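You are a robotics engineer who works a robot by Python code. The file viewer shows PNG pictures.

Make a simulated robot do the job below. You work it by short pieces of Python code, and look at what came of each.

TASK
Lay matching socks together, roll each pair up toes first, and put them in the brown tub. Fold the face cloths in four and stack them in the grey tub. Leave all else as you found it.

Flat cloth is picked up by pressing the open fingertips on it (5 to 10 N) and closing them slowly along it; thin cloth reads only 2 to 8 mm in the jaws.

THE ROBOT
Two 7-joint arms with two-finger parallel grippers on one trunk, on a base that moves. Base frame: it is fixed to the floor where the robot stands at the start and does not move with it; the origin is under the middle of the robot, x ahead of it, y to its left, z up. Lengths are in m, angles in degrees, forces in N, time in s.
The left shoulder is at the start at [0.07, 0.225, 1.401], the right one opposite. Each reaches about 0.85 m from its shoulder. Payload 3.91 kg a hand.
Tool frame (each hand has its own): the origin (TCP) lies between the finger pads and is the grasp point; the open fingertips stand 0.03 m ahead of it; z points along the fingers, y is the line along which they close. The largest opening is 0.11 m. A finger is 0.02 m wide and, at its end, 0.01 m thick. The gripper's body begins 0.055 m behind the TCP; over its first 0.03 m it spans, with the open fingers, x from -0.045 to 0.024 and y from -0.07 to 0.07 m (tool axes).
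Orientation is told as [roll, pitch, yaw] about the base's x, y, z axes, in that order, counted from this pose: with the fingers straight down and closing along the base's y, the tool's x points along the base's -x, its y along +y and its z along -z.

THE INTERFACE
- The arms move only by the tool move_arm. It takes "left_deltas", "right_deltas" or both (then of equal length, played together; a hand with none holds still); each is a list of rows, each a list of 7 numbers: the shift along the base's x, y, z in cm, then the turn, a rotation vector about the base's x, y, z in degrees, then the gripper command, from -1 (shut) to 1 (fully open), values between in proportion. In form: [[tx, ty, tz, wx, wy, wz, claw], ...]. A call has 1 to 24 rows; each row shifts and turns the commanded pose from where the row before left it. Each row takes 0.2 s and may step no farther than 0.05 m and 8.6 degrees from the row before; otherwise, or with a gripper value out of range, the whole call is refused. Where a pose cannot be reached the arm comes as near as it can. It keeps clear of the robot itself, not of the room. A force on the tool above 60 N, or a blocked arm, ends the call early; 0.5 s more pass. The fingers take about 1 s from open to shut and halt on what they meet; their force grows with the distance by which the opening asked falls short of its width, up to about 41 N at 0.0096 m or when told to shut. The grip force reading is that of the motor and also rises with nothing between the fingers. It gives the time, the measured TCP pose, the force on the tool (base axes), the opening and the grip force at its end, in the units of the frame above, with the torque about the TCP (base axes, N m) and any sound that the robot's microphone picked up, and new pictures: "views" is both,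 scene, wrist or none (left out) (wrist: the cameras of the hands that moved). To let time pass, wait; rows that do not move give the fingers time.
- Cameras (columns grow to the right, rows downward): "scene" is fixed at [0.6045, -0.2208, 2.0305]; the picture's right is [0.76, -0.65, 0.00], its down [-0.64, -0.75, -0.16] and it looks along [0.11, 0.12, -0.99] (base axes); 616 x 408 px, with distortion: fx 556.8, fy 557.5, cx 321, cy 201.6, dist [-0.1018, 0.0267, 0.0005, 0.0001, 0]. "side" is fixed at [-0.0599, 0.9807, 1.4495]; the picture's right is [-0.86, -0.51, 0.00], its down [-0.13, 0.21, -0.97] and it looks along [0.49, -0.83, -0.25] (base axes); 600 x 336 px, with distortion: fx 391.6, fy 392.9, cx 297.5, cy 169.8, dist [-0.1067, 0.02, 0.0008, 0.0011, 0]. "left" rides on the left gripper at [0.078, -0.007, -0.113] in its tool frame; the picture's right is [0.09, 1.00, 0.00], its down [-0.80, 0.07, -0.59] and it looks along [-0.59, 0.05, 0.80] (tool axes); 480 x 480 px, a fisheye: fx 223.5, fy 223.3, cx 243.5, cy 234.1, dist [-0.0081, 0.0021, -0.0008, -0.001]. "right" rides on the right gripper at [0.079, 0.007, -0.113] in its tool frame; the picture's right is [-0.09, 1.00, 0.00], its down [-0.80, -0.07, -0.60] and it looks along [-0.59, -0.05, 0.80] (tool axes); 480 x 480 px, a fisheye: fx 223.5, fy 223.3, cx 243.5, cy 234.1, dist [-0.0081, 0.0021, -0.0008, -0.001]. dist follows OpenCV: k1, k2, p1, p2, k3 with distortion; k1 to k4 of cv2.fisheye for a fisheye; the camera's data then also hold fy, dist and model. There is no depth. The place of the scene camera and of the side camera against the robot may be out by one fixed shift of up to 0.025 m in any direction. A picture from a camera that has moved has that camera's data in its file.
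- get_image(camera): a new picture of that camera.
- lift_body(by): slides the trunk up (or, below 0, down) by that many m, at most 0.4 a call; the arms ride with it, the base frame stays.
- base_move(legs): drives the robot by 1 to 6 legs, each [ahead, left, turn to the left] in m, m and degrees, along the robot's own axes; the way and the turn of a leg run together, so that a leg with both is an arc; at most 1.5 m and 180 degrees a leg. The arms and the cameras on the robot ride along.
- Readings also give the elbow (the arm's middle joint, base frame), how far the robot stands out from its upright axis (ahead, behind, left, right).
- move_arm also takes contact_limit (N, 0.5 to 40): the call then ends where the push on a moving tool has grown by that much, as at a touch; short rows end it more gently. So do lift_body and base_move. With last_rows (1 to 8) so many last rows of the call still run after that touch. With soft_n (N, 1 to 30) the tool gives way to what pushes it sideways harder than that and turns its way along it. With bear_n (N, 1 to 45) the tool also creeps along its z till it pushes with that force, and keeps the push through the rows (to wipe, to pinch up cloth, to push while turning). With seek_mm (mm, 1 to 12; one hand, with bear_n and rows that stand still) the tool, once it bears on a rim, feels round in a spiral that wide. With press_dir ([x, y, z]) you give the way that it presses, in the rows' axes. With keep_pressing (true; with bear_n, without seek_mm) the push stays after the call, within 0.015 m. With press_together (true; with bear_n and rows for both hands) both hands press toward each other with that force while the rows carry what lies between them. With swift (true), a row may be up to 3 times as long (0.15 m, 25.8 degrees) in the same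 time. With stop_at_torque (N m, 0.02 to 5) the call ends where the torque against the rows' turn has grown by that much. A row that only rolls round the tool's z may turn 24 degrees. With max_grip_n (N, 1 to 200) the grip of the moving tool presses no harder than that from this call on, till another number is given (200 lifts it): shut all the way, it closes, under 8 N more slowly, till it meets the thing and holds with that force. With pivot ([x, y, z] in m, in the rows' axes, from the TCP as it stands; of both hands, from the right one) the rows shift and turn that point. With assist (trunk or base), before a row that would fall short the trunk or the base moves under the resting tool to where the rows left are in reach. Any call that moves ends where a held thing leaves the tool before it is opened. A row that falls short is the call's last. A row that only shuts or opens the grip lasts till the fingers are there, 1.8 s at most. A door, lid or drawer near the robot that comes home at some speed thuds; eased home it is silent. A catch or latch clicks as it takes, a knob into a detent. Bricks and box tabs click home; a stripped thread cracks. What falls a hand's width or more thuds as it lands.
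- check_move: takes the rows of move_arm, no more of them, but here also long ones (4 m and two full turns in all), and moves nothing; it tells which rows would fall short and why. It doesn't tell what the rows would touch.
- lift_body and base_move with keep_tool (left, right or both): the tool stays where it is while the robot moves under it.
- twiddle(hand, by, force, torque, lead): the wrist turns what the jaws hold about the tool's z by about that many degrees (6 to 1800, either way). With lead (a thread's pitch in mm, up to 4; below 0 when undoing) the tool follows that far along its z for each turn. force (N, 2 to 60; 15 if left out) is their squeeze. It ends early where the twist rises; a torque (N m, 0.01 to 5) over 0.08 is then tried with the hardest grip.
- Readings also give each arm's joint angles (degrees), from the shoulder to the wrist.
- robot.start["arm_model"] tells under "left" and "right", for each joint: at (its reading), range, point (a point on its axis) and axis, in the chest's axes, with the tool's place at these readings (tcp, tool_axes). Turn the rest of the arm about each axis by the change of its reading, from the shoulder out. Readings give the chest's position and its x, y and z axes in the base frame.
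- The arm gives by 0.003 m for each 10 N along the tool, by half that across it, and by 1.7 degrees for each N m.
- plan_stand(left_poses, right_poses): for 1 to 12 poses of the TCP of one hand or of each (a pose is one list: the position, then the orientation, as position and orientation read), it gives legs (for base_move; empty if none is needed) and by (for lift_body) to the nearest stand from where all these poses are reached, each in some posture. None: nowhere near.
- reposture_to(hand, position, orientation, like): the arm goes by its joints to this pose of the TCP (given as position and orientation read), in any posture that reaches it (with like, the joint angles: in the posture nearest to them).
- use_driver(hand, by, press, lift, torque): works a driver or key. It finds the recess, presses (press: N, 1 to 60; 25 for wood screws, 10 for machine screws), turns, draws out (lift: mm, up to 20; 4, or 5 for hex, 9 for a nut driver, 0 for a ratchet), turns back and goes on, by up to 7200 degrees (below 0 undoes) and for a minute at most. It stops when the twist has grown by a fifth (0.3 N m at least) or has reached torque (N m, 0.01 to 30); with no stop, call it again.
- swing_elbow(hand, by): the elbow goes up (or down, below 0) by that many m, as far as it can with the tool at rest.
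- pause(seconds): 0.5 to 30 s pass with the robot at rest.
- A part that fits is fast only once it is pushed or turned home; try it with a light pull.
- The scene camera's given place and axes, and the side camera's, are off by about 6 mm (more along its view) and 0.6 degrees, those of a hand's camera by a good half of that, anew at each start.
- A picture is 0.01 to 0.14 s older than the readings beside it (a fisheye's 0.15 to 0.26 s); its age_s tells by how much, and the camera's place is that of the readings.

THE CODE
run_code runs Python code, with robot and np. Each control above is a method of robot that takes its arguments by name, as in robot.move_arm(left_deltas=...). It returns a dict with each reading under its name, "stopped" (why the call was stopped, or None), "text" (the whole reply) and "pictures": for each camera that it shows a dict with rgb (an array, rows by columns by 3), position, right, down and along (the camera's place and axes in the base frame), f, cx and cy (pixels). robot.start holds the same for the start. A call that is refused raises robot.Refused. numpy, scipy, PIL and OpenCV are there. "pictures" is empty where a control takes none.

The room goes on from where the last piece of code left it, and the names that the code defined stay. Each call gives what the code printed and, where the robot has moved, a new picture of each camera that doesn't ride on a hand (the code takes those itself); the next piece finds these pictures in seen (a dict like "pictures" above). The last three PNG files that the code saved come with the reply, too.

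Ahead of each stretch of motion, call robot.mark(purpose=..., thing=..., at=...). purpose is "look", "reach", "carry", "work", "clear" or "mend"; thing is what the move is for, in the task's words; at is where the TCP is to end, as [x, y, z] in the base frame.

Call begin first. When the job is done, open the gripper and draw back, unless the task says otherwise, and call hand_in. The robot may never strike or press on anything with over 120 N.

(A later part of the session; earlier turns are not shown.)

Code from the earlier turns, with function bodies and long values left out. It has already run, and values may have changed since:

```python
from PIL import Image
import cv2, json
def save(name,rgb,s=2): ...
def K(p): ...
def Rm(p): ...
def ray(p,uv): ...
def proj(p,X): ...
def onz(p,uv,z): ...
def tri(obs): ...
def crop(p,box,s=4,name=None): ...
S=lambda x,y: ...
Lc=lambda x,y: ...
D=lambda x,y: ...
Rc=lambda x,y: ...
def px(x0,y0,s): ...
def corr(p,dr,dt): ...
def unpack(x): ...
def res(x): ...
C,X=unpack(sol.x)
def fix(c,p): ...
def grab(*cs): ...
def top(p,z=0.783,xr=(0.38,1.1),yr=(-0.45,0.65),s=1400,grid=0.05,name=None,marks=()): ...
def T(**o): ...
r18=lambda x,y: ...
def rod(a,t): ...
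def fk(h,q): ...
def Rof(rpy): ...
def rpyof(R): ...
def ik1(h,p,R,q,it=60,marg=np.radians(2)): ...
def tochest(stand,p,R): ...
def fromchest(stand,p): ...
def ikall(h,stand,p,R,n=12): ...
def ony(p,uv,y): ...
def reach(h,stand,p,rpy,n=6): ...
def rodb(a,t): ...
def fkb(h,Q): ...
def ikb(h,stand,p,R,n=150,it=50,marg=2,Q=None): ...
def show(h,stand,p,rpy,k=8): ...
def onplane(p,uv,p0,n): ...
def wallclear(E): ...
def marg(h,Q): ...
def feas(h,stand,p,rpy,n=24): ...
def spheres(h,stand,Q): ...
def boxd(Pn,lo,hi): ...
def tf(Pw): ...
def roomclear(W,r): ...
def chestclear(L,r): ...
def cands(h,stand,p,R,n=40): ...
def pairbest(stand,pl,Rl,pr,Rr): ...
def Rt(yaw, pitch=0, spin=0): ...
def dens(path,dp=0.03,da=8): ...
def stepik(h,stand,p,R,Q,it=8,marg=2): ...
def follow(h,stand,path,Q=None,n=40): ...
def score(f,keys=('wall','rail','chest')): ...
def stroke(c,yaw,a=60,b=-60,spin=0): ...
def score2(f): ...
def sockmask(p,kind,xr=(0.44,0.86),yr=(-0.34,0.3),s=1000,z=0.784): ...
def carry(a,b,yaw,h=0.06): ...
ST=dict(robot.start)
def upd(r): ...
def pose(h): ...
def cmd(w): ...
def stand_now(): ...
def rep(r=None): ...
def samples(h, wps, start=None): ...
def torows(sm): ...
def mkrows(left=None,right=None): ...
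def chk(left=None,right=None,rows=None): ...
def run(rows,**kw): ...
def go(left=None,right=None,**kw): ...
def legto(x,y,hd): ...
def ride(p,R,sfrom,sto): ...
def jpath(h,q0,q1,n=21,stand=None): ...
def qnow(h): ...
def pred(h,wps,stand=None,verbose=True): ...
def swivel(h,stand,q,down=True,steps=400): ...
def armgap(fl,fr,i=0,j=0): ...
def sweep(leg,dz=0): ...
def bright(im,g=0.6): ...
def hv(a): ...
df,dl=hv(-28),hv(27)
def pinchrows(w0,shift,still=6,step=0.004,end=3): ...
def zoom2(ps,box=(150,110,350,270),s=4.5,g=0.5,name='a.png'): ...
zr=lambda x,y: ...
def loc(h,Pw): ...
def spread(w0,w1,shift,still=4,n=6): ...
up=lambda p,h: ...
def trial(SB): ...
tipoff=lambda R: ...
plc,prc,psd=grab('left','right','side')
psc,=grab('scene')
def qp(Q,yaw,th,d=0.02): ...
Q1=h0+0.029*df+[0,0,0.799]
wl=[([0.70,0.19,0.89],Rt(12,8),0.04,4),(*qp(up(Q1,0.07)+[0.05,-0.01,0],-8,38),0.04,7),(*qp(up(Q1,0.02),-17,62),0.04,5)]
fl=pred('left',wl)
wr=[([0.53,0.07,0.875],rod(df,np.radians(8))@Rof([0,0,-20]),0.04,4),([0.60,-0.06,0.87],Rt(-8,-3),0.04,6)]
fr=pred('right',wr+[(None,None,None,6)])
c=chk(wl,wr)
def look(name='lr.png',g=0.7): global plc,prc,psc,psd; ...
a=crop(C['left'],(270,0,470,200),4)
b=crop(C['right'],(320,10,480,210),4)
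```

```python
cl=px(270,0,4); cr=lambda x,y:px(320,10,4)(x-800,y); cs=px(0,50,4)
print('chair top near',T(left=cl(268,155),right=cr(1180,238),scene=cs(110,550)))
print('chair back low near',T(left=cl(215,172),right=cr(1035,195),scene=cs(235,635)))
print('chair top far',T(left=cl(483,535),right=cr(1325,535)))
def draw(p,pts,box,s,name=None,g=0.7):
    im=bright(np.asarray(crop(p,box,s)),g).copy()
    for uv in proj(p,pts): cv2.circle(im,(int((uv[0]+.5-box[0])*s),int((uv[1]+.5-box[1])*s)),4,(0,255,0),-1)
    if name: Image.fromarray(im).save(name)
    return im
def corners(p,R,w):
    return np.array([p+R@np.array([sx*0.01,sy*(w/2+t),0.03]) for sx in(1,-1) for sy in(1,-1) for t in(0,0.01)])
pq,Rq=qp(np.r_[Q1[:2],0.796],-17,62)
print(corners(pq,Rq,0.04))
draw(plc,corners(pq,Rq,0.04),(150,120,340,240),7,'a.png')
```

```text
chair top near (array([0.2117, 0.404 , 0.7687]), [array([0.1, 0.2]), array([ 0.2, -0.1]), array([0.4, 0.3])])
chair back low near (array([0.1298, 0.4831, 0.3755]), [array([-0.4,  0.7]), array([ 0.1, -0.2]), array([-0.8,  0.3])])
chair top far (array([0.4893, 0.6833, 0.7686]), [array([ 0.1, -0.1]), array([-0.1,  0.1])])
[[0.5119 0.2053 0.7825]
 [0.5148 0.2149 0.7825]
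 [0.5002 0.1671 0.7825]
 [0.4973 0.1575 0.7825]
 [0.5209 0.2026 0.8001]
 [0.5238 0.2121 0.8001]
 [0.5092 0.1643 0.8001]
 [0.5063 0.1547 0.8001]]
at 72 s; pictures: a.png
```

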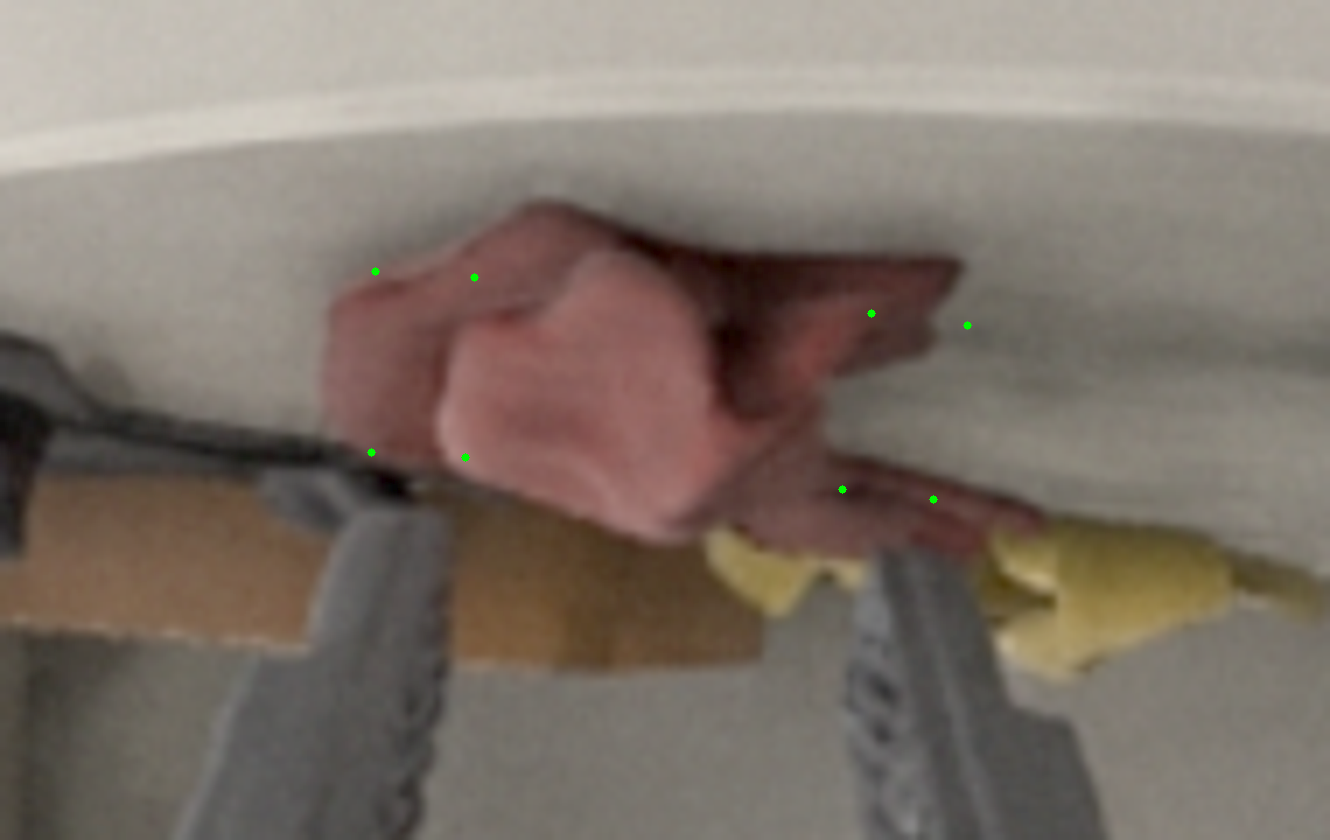

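```python
Q1=Q1+[0,-0.0015,0]
r=go(left=[(*qp(np.r_[Q1[:2],0.799],-17,62),0.04,3)]); assert not r['stopped']
r=run({'left':pinchrows(0.04,[0,0,0],still=4)},bear_n=6,press_dir=[0,0,-1])
look(); zoom2([plc],(150,120,340,240),7,0.8,'c.png')
print(corners(*pose('left'),ST['left_width'])[[0,2]])
```

```text
text: ["left joints allow a turn about the tool's z of: [230.0, -210.0]", 'stops so far: 1, the hardest at 101 N']
  left [0.4851, 0.1905, 0.8085] [0.0, -62.3, -17.2] F [0.7, -0.5, 3.2] w 0.0398 g 0.2 q [-20.3, 35.7, -75.0, 70.0, 55.4, 16.7, 41.2] el [0.2699, 0.38, 1.195]
  right [0.5995, -0.0602, 0.87] [0.1, 3.2, -8.2] F [-1.0, 0.5, -0.2] w 0.0398 g 0.0 q [-23.0, 10.8, -27.0, 102.9, -5.3, -79.8, 49.2] el [0.333, -0.274, 1.156]
  t 72.7 stand (0.3295, 0.0007, 7.1, 1.4358)
  text: ["left joints allow a turn about the tool's z of: [230.0, -210.0]", 'stops so far: 1, the hardest at 101 N']
  left [0.4845, 0.1906, 0.8046] [0.4, -62.6, -17.3] F [-1.0, -0.6, 6.1] w 0.0044 g 40.8 q [-20.5, 34.5, -74.2, 68.1, 55.5, 17.8, 41.5] el [0.269, 0.375, 1.192]
  right [0.5994, -0.0603, 0.87] [0.1, 3.1, -8.2] F [-0.9, 0.6, -0.3] w 0.0398 g 0.0 q [-23.0, 10.8, -27.0, 102.9, -5.3, -79.7, 49.2] el [0.333, -0.274, 1.156]
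  t 83.9 stand (0.3295, 0.0007, 7.1, 1.4358)
[[0.5062 0.1864 0.7819]
 [0.505  0.1821 0.7819]]
at 84 s; pictures: scene, side, lr.png, c.png
```

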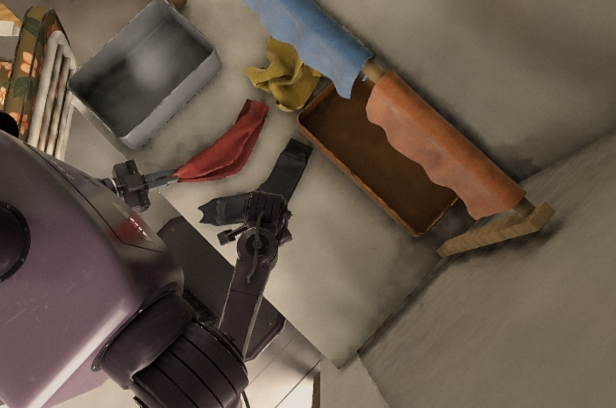

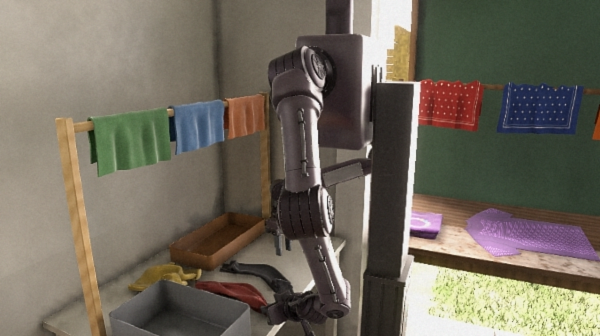

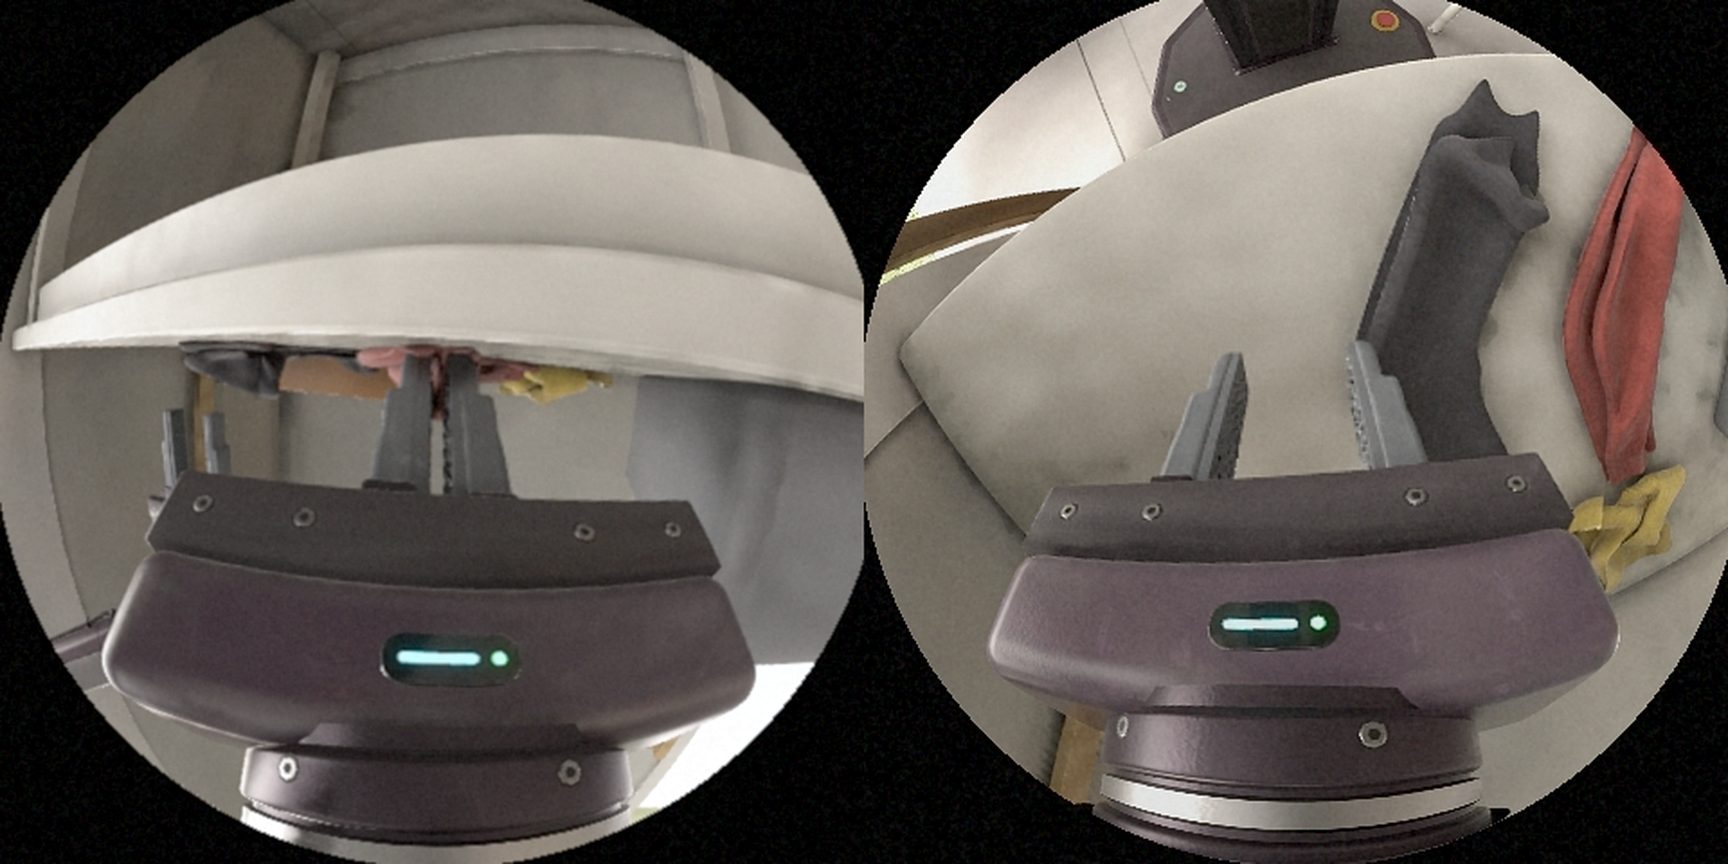

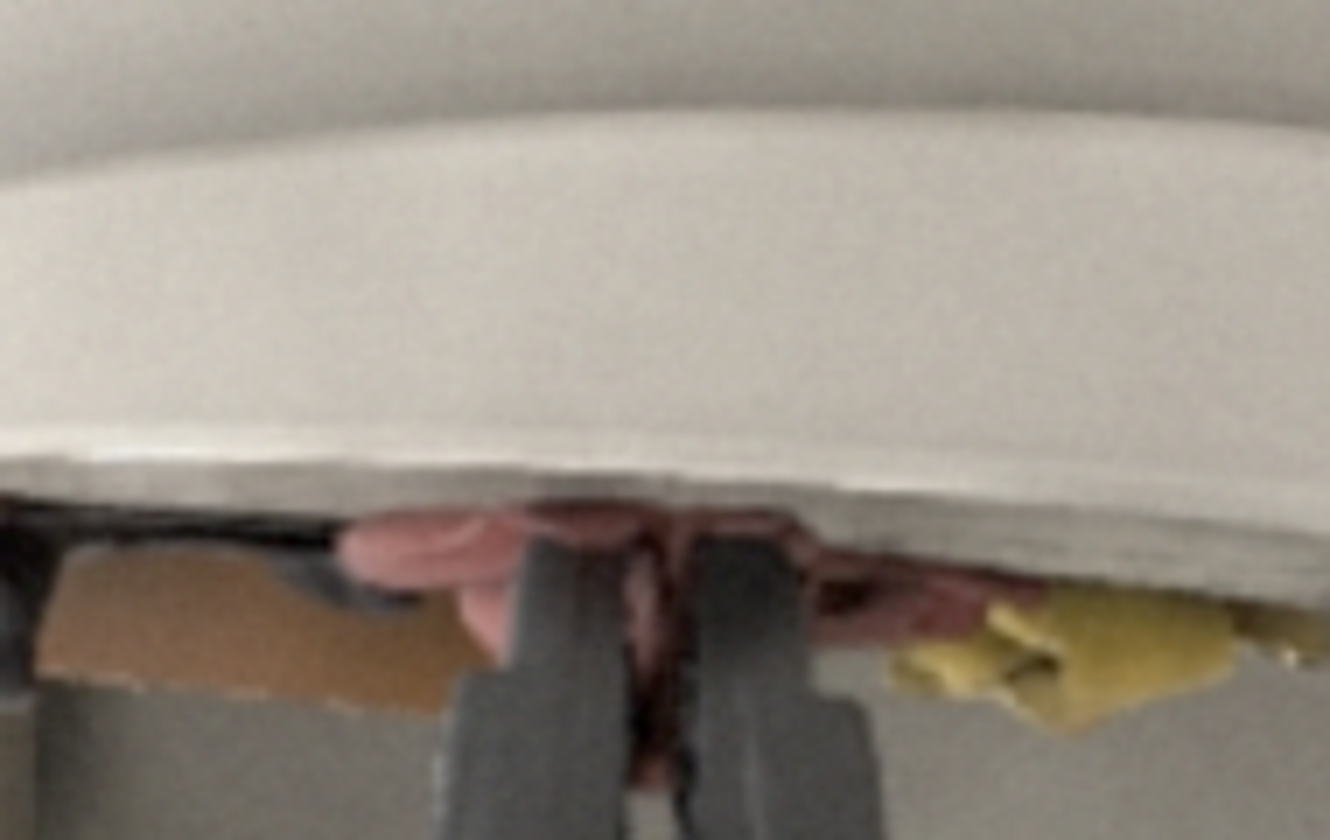

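```python
def Qnow(h='left',d=0.02):
    p,R=pose(h); return p+d*R[:,2]
def arcw(Q0,head,pts,w,d=0.02):
    # pts: (forward, up, yaw, pitch, nrows)
    return [(*qp(Q0+f*hv(head)+[0,0,u],yaw,th,d),w,n) for f,u,yaw,th,n in pts]
Q0=Qnow()
wl=arcw(Q0,-22,[(0.002,0.014,-17,50,2),(0.014,0.032,-18,20,4),(0.035,0.036,-19,-12,4),(0.056,0.026,-20,-42,4),(0.066,0.018,-20,-55,2)],0)
fl=pred('left',wl); fr=pred('right',[(None,None,None,16)],verbose=False); print(armgap(fl,fr).min()); c=chk(wl); assert 'every row' in c['text']
robot.mark(purpose='work',thing='roll up the red pair, toes first',at=[float(v) for v in wl[-1][0]])
r=go(left=wl)
look(); crop(psd,(170,220,330,336),8,'b.png')
```

```text
pred left err 0.0000 [  15.   -8.  -13.   36.  -36. -112.   31.] el [0.47 0.2  1.16] {'wall': 0.418, 'rail': 0.179, 'postL': 0.283, 'back': 0.291, 'grey': 0.012, 'brown': 0.064, 'chest': 0.003}
0.05857473371435732
check: left hand would fall short: row 16 (row 16: joint 5 at its end (1 is at the shoulder); short by 0.009 m and 7.0 degrees; another posture of the arm reaches the last pose; with assist the robot looks for a place from which the rows are in reach)
Traceback (most recent call last):
  File "code48", line 9, in <module>
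    fl=pred('left',wl); fr=pred('right',[(None,None,None,16)],verbose=False); print(armgap(fl,fr).min()); c=chk(wl); assert 'every row' in c['text']
                                                                                                                            ^^^^^^^^^^^^^^^^^^^^^^^^
AssertionError
at 84 s; pictures: scene, side
```

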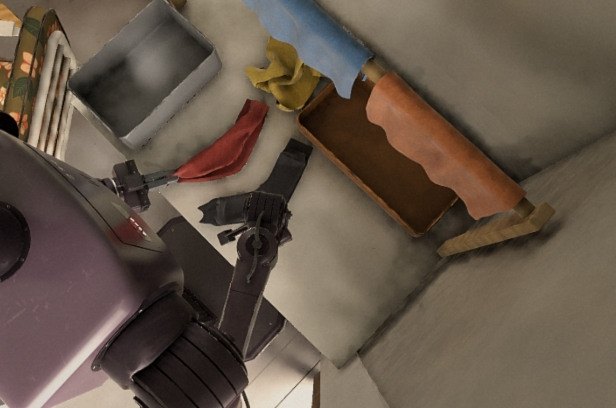

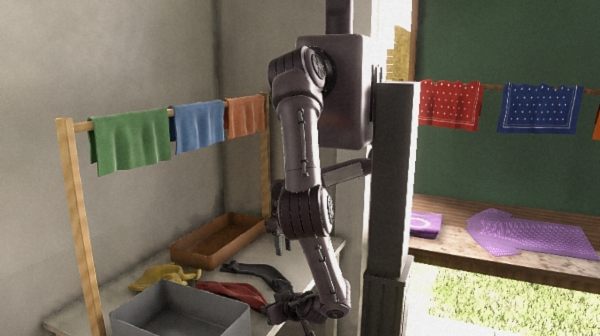

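```python
for ye,te in((-12,-55),(-6,-55),(-26,-55),(-32,-55),(-20,-50),(-12,-50)):
    wl=arcw(Q0,-22,[(0.002,0.014,-17,50,2),(0.014,0.032,-17+(ye+17)*.3,20,4),(0.035,0.036,-17+(ye+17)*.7,-12,4),(0.056,0.026,ye,-42,4),(0.066,0.018,ye,te,2)],0)
    f=pred('left',wl,verbose=False); print(ye,te,np.degrees(f['Q'][::2,0,[1,2,4,5]]).round().T.tolist()); chk(wl)
```

```text
-12 -55 [[34.0, 45.0, 50.0, 52.0, 50.0, 43.0, 32.0, 17.0, -7.0, -9.0, -8.0], [-74.0, -76.0, -74.0, -68.0, -61.0, -50.0, -37.0, -24.0, 1.0, -1.0, -6.0], [55.0, 47.0, 35.0, 15.0, -4.0, -28.0, -52.0, -75.0, -80.0, -55.0, -37.0], [18.0, -1.0, -23.0, -43.0, -52.0, -59.0, -66.0, -78.0, -106.0, -113.0, -112.0]]
check: left hand would fall short: row 16 (row 16: joint 5 at its end (1 is at the shoulder); short by 0.008 m and 6.0 degrees; another posture of the arm reaches the last pose; with assist the robot looks for a place from which the rows are in reach)
-6 -55 [[34.0, 45.0, 50.0, 51.0, 49.0, 43.0, 31.0, 16.0, -8.0, -10.0, -9.0], [-74.0, -76.0, -74.0, -68.0, -61.0, -49.0, -35.0, -21.0, 4.0, 4.0, -1.0], [55.0, 47.0, 35.0, 16.0, -3.0, -27.0, -51.0, -74.0, -80.0, -56.0, -38.0], [18.0, -1.0, -23.0, -44.0, -52.0, -59.0, -67.0, -78.0, -106.0, -113.0, -112.0]]
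check: left hand would fall short: row 16 (row 16: joint 3 at its end (1 is at the shoulder); short by 0.008 m and 6.0 degrees; another posture of the arm reaches the last pose; with assist the robot looks for a place from which the rows are in reach)
-26 -55 [[34.0, 45.0, 51.0, 53.0, 51.0, 45.0, 34.0, 20.0, -4.0, -6.0, -8.0], [-74.0, -76.0, -74.0, -69.0, -63.0, -54.0, -42.0, -30.0, -6.0, -11.0, -18.0], [55.0, 47.0, 33.0, 12.0, -6.0, -29.0, -53.0, -77.0, -80.0, -55.0, -36.0], [18.0, -1.0, -22.0, -42.0, -51.0, -58.0, -65.0, -76.0, -106.0, -113.0, -112.0]]
check: left hand would fall short: row 16 (row 16: joint 5 at its end (1 is at the shoulder); short by 0.009 m and 6.0 degrees; the last pose is in reach with the trunk moved by -0.1 m; with assist the robot looks for a place from which the rows are in reach)
-32 -55 [[34.0, 45.0, 51.0, 54.0, 51.0, 45.0, 35.0, 21.0, -3.0, -5.0, -8.0], [-74.0, -76.0, -75.0, -70.0, -64.0, -55.0, -44.0, -33.0, -10.0, -15.0, -23.0], [55.0, 47.0, 33.0, 11.0, -7.0, -29.0, -53.0, -77.0, -80.0, -56.0, -37.0], [18.0, -1.0, -22.0, -41.0, -50.0, -57.0, -65.0, -75.0, -106.0, -113.0, -112.0]]
check: left hand would fall short: row 15, 16 (row 15: joint 5 at its end (1 is at the shoulder); short by 0.003 m and 2.0 degrees; the last pose is in reach with the trunk moved by -0.15 m; with assist the robot looks for a place from which the rows are in reach)
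-20 -50 [[34.0, 45.0, 51.0, 53.0, 50.0, 44.0, 33.0, 19.0, -6.0, -7.0, -8.0], [-74.0, -76.0, -74.0, -69.0, -63.0, -52.0, -40.0, -27.0, -3.0, -7.0, -10.0], [55.0, 47.0, 34.0, 14.0, -5.0, -28.0, -53.0, -76.0, -80.0, -55.0, -46.0], [18.0, -1.0, -22.0, -42.0, -51.0, -58.0, -66.0, -77.0, -107.0, -113.0, -112.0]]
check: left hand would fall short: row 16 (row 16: joint 5 at its end (1 is at the shoulder); short by 0.007 m and 4.0 degrees; another posture of the arm reaches the last pose; with assist the robot looks for a place from which the rows are in reach)
-12 -50 [[34.0, 45.0, 50.0, 52.0, 50.0, 43.0, 32.0, 17.0, -7.0, -9.0, -8.0], [-74.0, -76.0, -74.0, -68.0, -61.0, -50.0, -37.0, -24.0, 1.0, -1.0, -3.0], [55.0, 47.0, 35.0, 15.0, -4.0, -28.0, -52.0, -75.0, -80.0, -55.0, -46.0], [18.0, -1.0, -23.0, -43.0, -52.0, -59.0, -66.0, -78.0, -106.0, -113.0, -112.0]]
check: left hand would fall short: row 16 (row 16: joint 5 at its end (1 is at the shoulder); short by 0.005 m and 3.0 degrees; another posture of the arm reaches the last pose; with assist the robot looks for a place from which the rows are in reach)
at 84 s; pictures: scene, side
```

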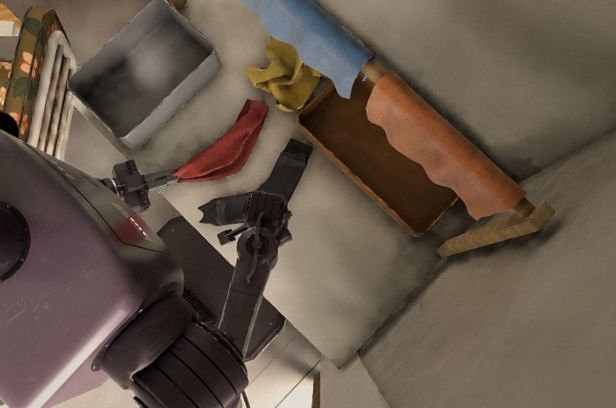

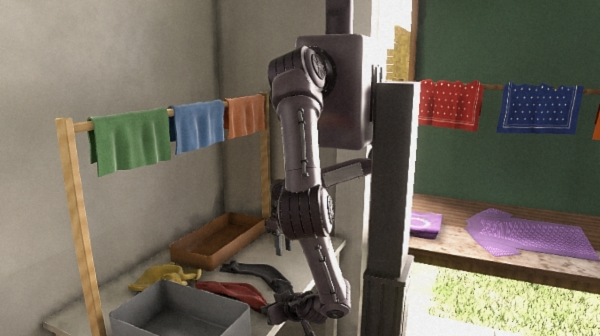

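```python
wl=arcw(Q0,-22,[(0.002,0.014,-17,50,2),(0.014,0.032,-17,20,4),(0.035,0.036,-17,-12,4),(0.056,0.026,-17,-42,4),(0.066,0.018,-17,-55,2)],0)
path=[pose('left')]+[(w_[0],w_[1]) for w_ in wl]
for dn in(True,False):
    o=swivel('left',stand_now(),qnow('left')[0],down=dn,steps=140)
    for row in o[::14]:
        f=follow('left',stand_now(),path,Q=np.radians(row[:7])[None]); Qd=np.degrees(f['Q'][:,0])
        print(row.round(2).tolist(),'| e%.3f'%f['err'][0],'j5',Qd[:,4].min().round(),Qd[:,4].max().round(),'end',Qd[-1].round().tolist(),'ch %.2f rail %.2f'%(f['rc']['chest'][0],f['rc']['rail'][0]))
    print()
```

```text
[-20.5, 34.5, -74.2, 68.1, 55.5, 17.8, 41.5, 0.27, 0.38, 1.19] | e0.000 j5 -82.0 55.0 end [15.0, -8.0, -11.0, 36.0, -36.0, -112.0, 32.0] ch 0.00 rail 0.18
[-11.85, 34.81, -90.6, 64.93, 65.08, 9.41, 49.38, 0.3, 0.38, 1.18] | e0.036 j5 -82.0 65.0 end [47.0, -15.0, -145.0, 22.0, -79.0, 40.0, 108.0] ch 0.02 rail 0.08
[-3.42, 33.33, -107.39, 61.73, 73.19, -0.6, 56.23, 0.33, 0.38, 1.18] | e0.036 j5 -82.0 73.0 end [47.0, -15.0, -145.0, 22.0, -79.0, 40.0, 108.0] ch 0.02 rail 0.08
[4.17, 30.14, -124.23, 58.58, 80.09, -12.19, 62.16, 0.36, 0.37, 1.17] | e0.036 j5 -82.0 80.0 end [47.0, -15.0, -145.0, 22.0, -79.0, 40.0, 108.0] ch 0.02 rail 0.08

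[-20.5, 34.5, -74.2, 68.1, 55.5, 17.8, 41.5, 0.27, 0.38, 1.19] | e0.000 j5 -82.0 55.0 end [15.0, -8.0, -11.0, 36.0, -36.0, -112.0, 32.0] ch 0.00 rail 0.18
[-28.68, 32.43, -58.53, 71.07, 44.25, 24.5, 32.5, 0.24, 0.36, 1.2] | e0.000 j5 -55.0 44.0 end [15.0, -8.0, -11.0, 36.0, -36.0, -112.0, 32.0] ch 0.00 rail 0.18
[-35.72, 28.66, -43.89, 73.57, 31.29, 29.43, 22.43, 0.21, 0.35, 1.21] | e0.000 j5 -31.0 31.0 end [12.0, -7.0, -15.0, 41.0, -23.0, -112.0, 20.0] ch 0.01 rail 0.18
[-41.1, 23.41, -30.44, 75.3, 16.86, 32.5, 11.48, 0.19, 0.32, 1.21] | e0.000 j5 -12.0 17.0 end [11.0, -7.0, -21.0, 43.0, -9.0, -112.0, 8.0] ch 0.01 rail 0.18
[-44.52, 17.0, -18.04, 75.99, 1.46, 33.66, -0.05, 0.17, 0.29, 1.22] | e0.000 j5 1.0 6.0 end [11.0, -6.0, -26.0, 44.0, 4.0, -112.0, -2.0] ch 0.01 rail 0.18
[-45.89, 9.84, -6.31, 75.5, -14.28, 32.83, -11.82, 0.17, 0.26, 1.21] | e0.000 j5 -14.0 23.0 end [12.0, -6.0, -30.0, 42.0, 17.0, -112.0, -13.0] ch 0.01 rail 0.18
[-45.28, 2.33, 5.35, 73.82, -29.7, 29.88, -23.49, 0.17, 0.22, 1.21] | e0.000 j5 -30.0 43.0 end [14.0, -7.0, -35.0, 38.0, 31.0, -112.0, -24.0] ch 0.00 rail 0.18
[-42.81, -5.13, 17.58, 71.11, -44.09, 24.59, -34.65, 0.19, 0.19, 1.2] | e0.000 j5 -44.0 67.0 end [15.0, -8.0, -37.0, 36.0, 37.0, -112.0, -30.0] ch -0.04 rail 0.18
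[-38.62, -12.08, 30.89, 67.74, -56.76, 16.88, -44.8, 0.21, 0.16, 1.19] | e0.000 j5 -57.0 67.0 end [15.0, -8.0, -37.0, 36.0, 37.0, -112.0, -30.0] ch -0.04 rail 0.18
[-32.93, -18.0, 45.5, 64.13, -67.29, 7.01, -53.51, 0.24, 0.14, 1.18] | e0.000 j5 -67.0 67.0 end [15.0, -8.0, -37.0, 36.0, 37.0, -112.0, -30.0] ch -0.04 rail 0.18
at 84 s; pictures: none, as the robot has not moved
```

```python
robot.mark(purpose='work',thing='roll up the red pair, toes first',at=[float(v) for v in wl[-1][0]])
r=upd(robot.swing_elbow(hand='left',by=0.021)); rep(r); assert not r['stopped']
Q0=Qnow()
wl=arcw(Q0,-22,[(0.002,0.014,-17,50,2),(0.014,0.032,-17,20,4),(0.035,0.036,-17,-12,4),(0.056,0.026,-17,-42,4),(0.066,0.018,-17,-55,2)],0)
fl=pred('left',wl); c=chk(wl); assert 'every row' in c['text']
r=go(left=wl)
look(); crop(psd,(170,220,330,336),8,'b.png')
```

```text
text: ['stops so far: 1, the hardest at 101 N']
  left [0.4843, 0.1903, 0.8046] [0.4, -62.6, -17.2] F [0.7, 0.5, 6.0] w 0.0044 g 41.0 q [-36.2, 28.4, -43.0, 73.8, 30.4, 29.6, 21.8] el [0.209, 0.344, 1.209]
  right [0.5992, -0.0604, 0.87] [0.2, 3.1, -8.2] F [-1.1, 0.5, -0.1] w 0.0398 g 0.2 q [-23.0, 10.8, -27.0, 102.9, -5.3, -79.8, 49.2] el [0.3329, -0.273, 1.156]
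  t 85.1 stand (0.3295, 0.0007, 7.1, 1.4356)
pred left err 0.0000 [  12.   -7.  -16.   41.  -21. -112.   19.] el [0.46 0.2  1.15] {'wall': 0.426, 'rail': 0.181, 'postL': 0.316, 'back': 0.287, 'grey': 0.012, 'brown': 0.063, 'chest': 0.006}
check: left hand would fall short: row 16 (row 16: joint 5 at its end (1 is at the shoulder); short by 0.009 m and 7.0 degrees; another posture of the arm reaches the last pose; with assist the robot looks for a place from which the rows are in reach)
Traceback (most recent call last):
  File "code51", line 6, in <module>
    fl=pred('left',wl); c=chk(wl); assert 'every row' in c['text']
                                          ^^^^^^^^^^^^^^^^^^^^^^^^
AssertionError
at 85 s; pictures: scene, side
```

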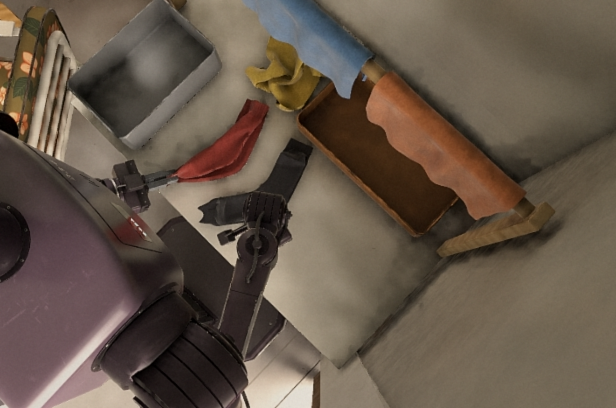

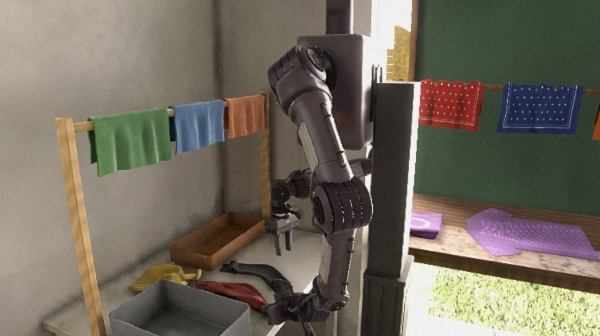

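```python
wl=arcw(Q0,-22,[(0.002,0.014,-17,50,2),(0.014,0.032,-17,20,4),(0.035,0.036,-17,-12,4),(0.056,0.026,-17,-42,4)],0)
c=chk(wl); assert 'every row' in c['text']
r=go(left=wl)
look(); crop(psd,(170,220,330,336),8,'b.png')
```

```text
check: every row is in reach
  text: ["left joints allow a turn about the tool's z of: [300.0, -50.0]", 'stops so far: 1, the hardest at 101 N']
  left [0.567, 0.1607, 0.8353] [-0.1, 42.2, -17.1] F [0.0, -2.1, 1.4] w 0.0044 g 41.3 q [49.3, 2.5, -113.1, 45.6, -83.4, 3.9, 115.5] el [0.594, 0.254, 1.2349]
  right [0.5994, -0.0607, 0.8703] [0.2, 3.1, -8.2] F [-0.8, 0.0, -0.4] w 0.0398 g 0.0 q [-23.2, 11.1, -27.3, 103.1, -5.2, -79.6, 49.4] el [0.332, -0.275, 1.157]
  t 89.8 stand (0.3295, 0.0007, 7.1, 1.4364)
at 90 s; pictures: scene, side, lr.png, b.png
```

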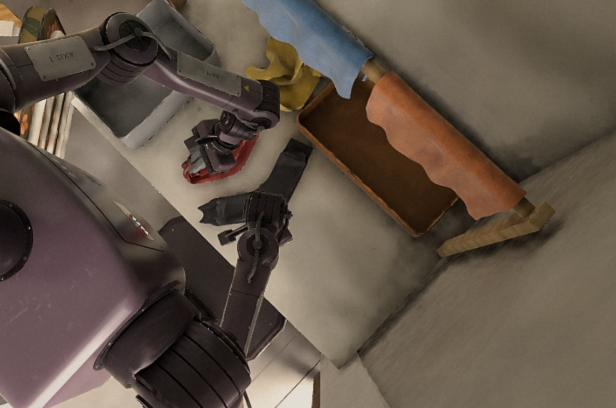

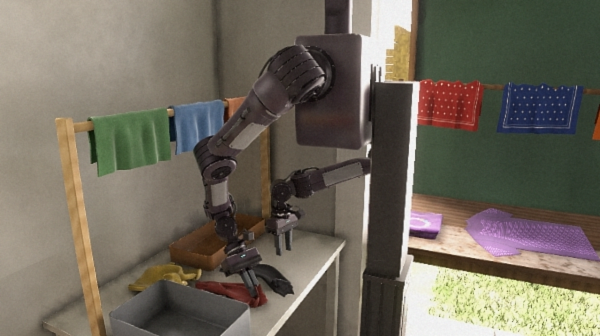

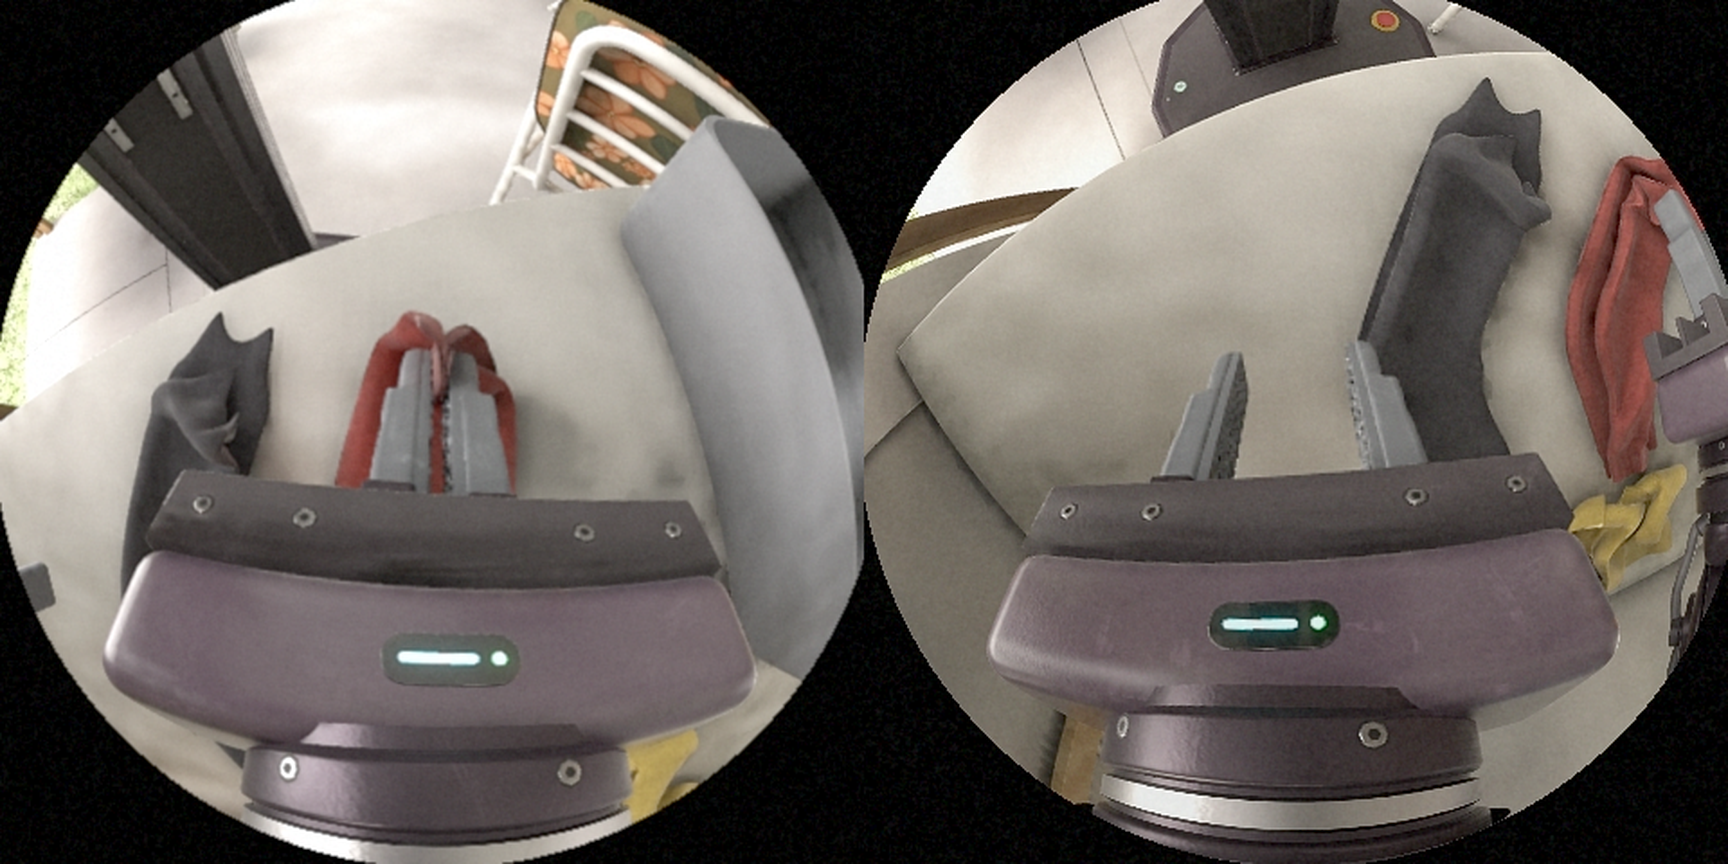

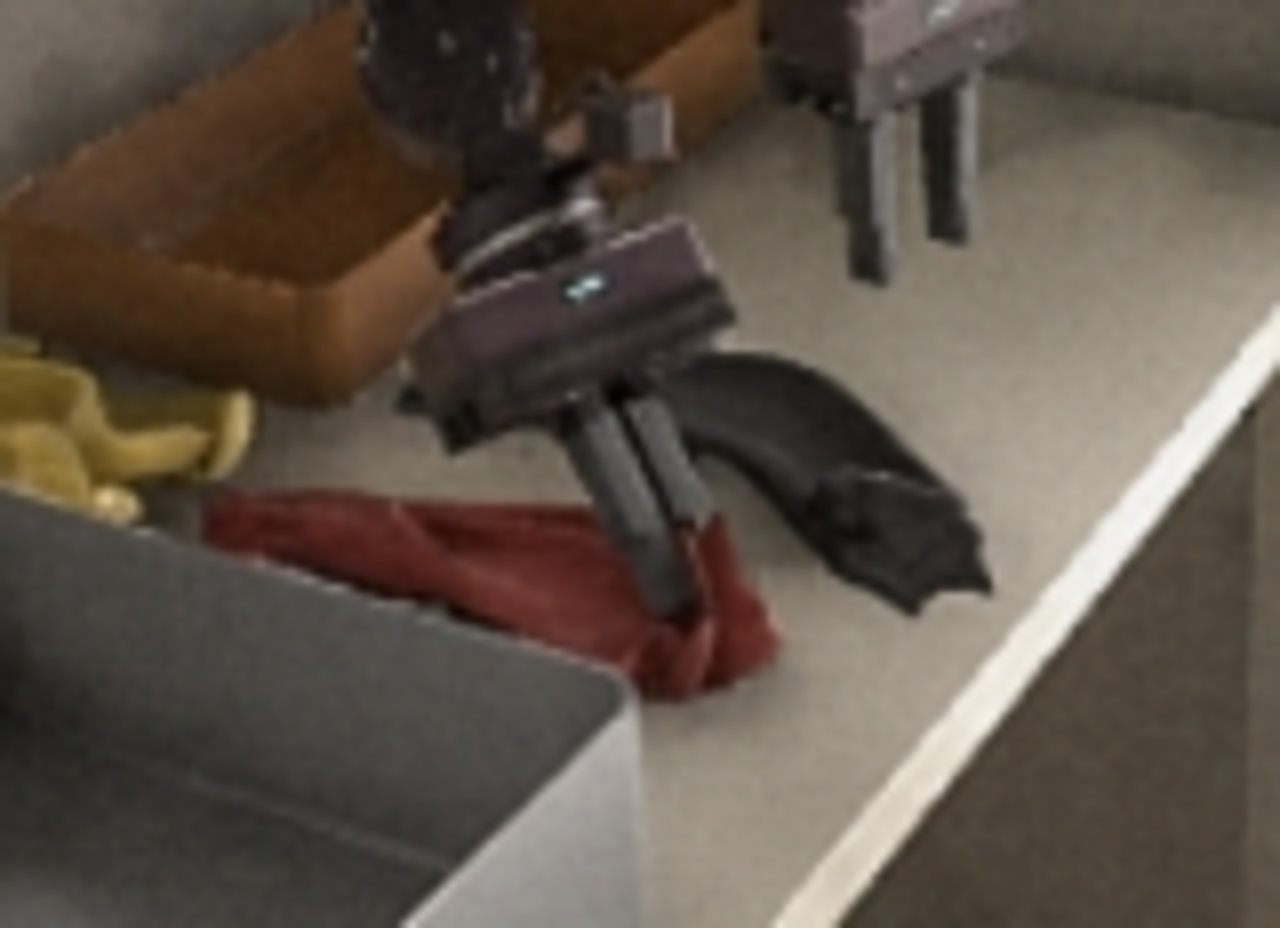

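```python
def zoomat(p,X,half=60,s=7,g=0.7):
    u,v=proj(p,X)[0]; return bright(np.asarray(crop(p,(int(u-half),int(v-half),int(u+half),int(v+half)),s)),g)
Q=Qnow(); print(Q)
Image.fromarray(np.hstack([zoomat(prc,Q),zoomat(plc,Q)])).save('a.png')
for te in(-48,-52,-56):
    wl=[(*qp(np.r_[(Q+0.022*hv(-22))[:2],0.806],-17,te),0,4)]; chk(wl)
for z in (1.436,1.38,1.33,1.28):
    s=stand_now()[:3]+(z,)
    print(z,[ (te,int((np.abs(ikb('left',s,*qp([0.575,0.157,0.806],-17,te),n=60,marg=1)[0][:,2])>1.5).sum())) for te in(-45,-50,-55,-60,-65)])
```

```text
[0.5541 0.1646 0.8205]
check: left hand would fall short: row 3, 4 (row 3: joint 5 at its end (1 is at the shoulder); short by 0.004 m and 1.0 degrees; another posture of the arm reaches the last pose; with assist the robot looks for a place from which the rows are in reach)
check: left hand would fall short: row 3, 4 (row 3: joint 5 at its end (1 is at the shoulder); short by 0.007 m and 2.0 degrees; another posture of the arm reaches the last pose; with assist the robot looks for a place from which the rows are in reach)
check: left hand would fall short: row 2, 3, 4 (row 2: joint 5 at its end (1 is at the shoulder); short by 0.005 m and 2.0 degrees; another posture of the arm reaches the last pose; with assist the robot looks for a place from which the rows are in reach)
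1.436 [(-45, 2), (-50, 5), (-55, 0), (-60, 0), (-65, 0)]
1.38 [(-45, 6), (-50, 6), (-55, 2), (-60, 0), (-65, 12)]
1.33 [(-45, 4), (-50, 7), (-55, 2), (-60, 0), (-65, 0)]
1.28 [(-45, 7), (-50, 6), (-55, 7), (-60, 0), (-65, 0)]
at 90 s; pictures: scene, side, a.png
```

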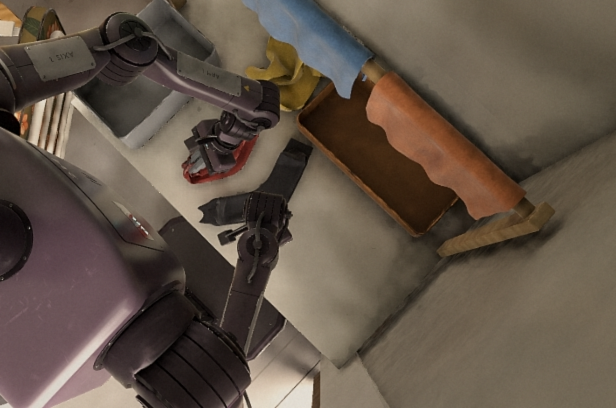

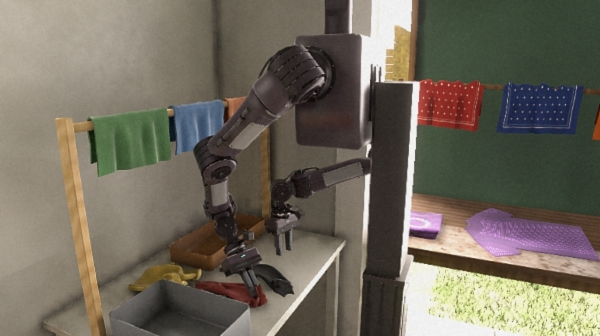

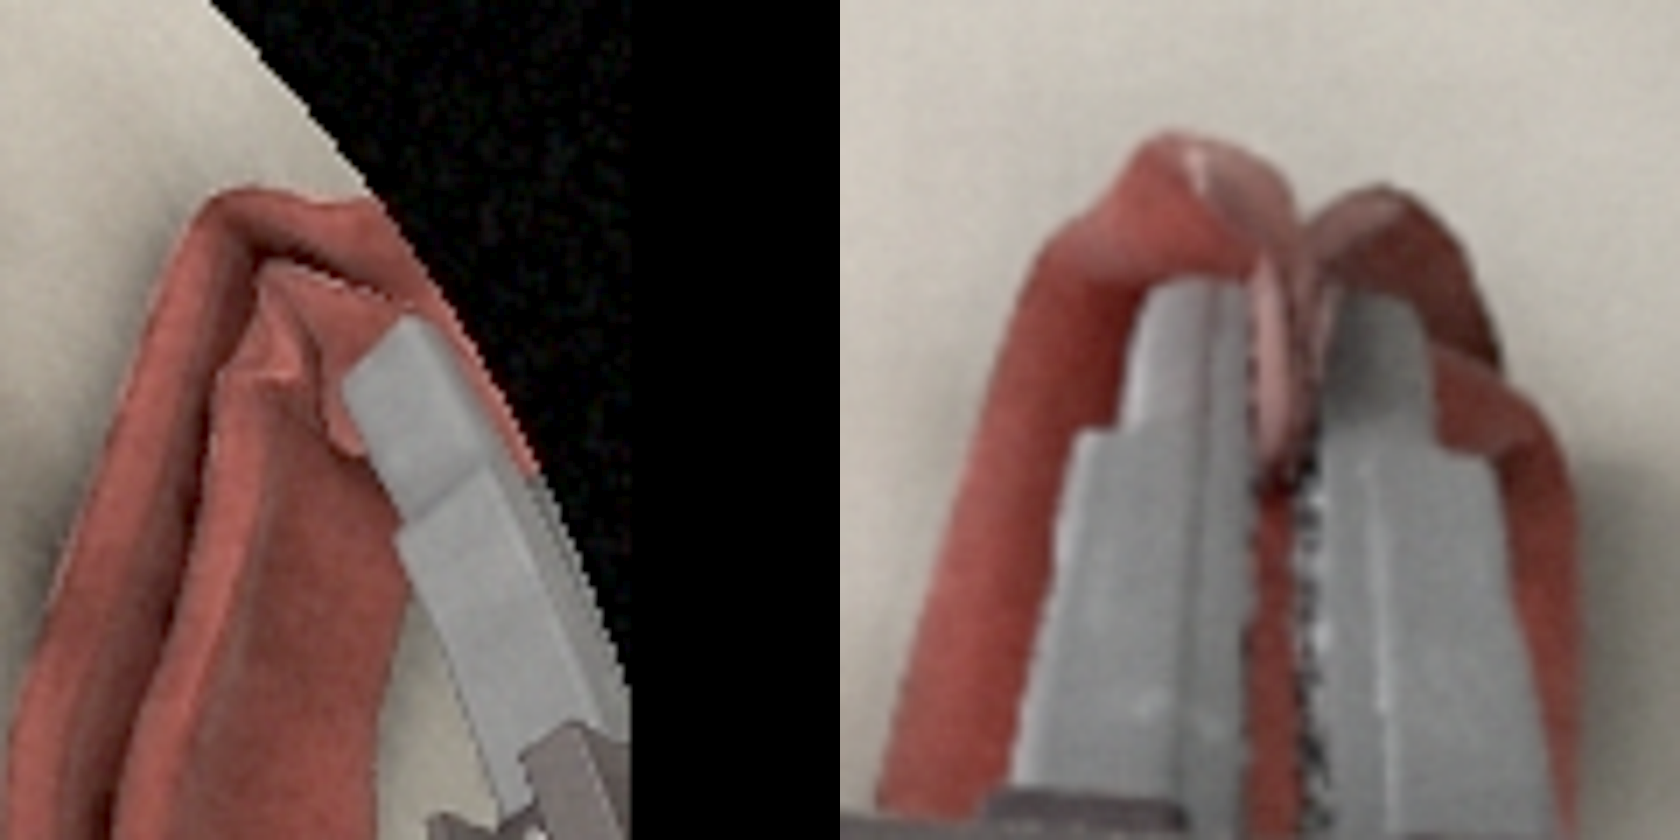

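```python
Qe=np.r_[(Q+0.022*hv(-22))[:2],0.803]
wl=[(*qp(Q+0.014*hv(-22)+[0,0,-0.006],-17,-44),0,2),(*qp(Qe,-17,-45),0,2)]; c=chk(wl)
r=go(left=wl+[(None,None,0.03,2),(None,None,0.07,2)])
look(); Q=Qnow(); Image.fromarray(np.hstack([zoomat(prc,Q),zoomat(plc,Q)])).save('a.png'); crop(psd,(170,220,330,336),8,'b.png')
```

```text
check: left hand would fall short: row 4 (row 4: joint 5 at its end (1 is at the shoulder); short by 0.007 m and 1.0 degrees; another posture of the arm reaches the last pose; with assist the robot looks for a place from which the rows are in reach)
  text: ['left hand out of reach, approached as far as the arm can: row 4 (row 4: joint 5 at its end (1 is at the shoulder); short by 0.007 m and 1.0 degrees)', "left joints allow a turn about the tool's z of: [290.0, -60.0]", 'stops so far: 1, the hardest at 101 N']
  left [0.5838, 0.1547, 0.8242] [-0.4, 44.6, -17.2] F [-1.8, -1.2, 1.1] w 0.0044 g 40.3 q [46.9, -10.9, -126.7, 22.5, -83.7, 19.7, 106.4] el [0.584, 0.185, 1.228]
  right [0.6, -0.0609, 0.8701] [0.2, 3.2, -8.2] F [-1.0, 0.2, -0.3] w 0.0398 g 0.1 q [-23.1, 11.0, -27.2, 103.1, -5.2, -79.6, 49.4] el [0.332, -0.275, 1.157]
  t 91.6 stand (0.3295, 0.0007, 7.1, 1.4362)
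at 92 s; pictures: scene, side, lr.png, a.png, b.png
```

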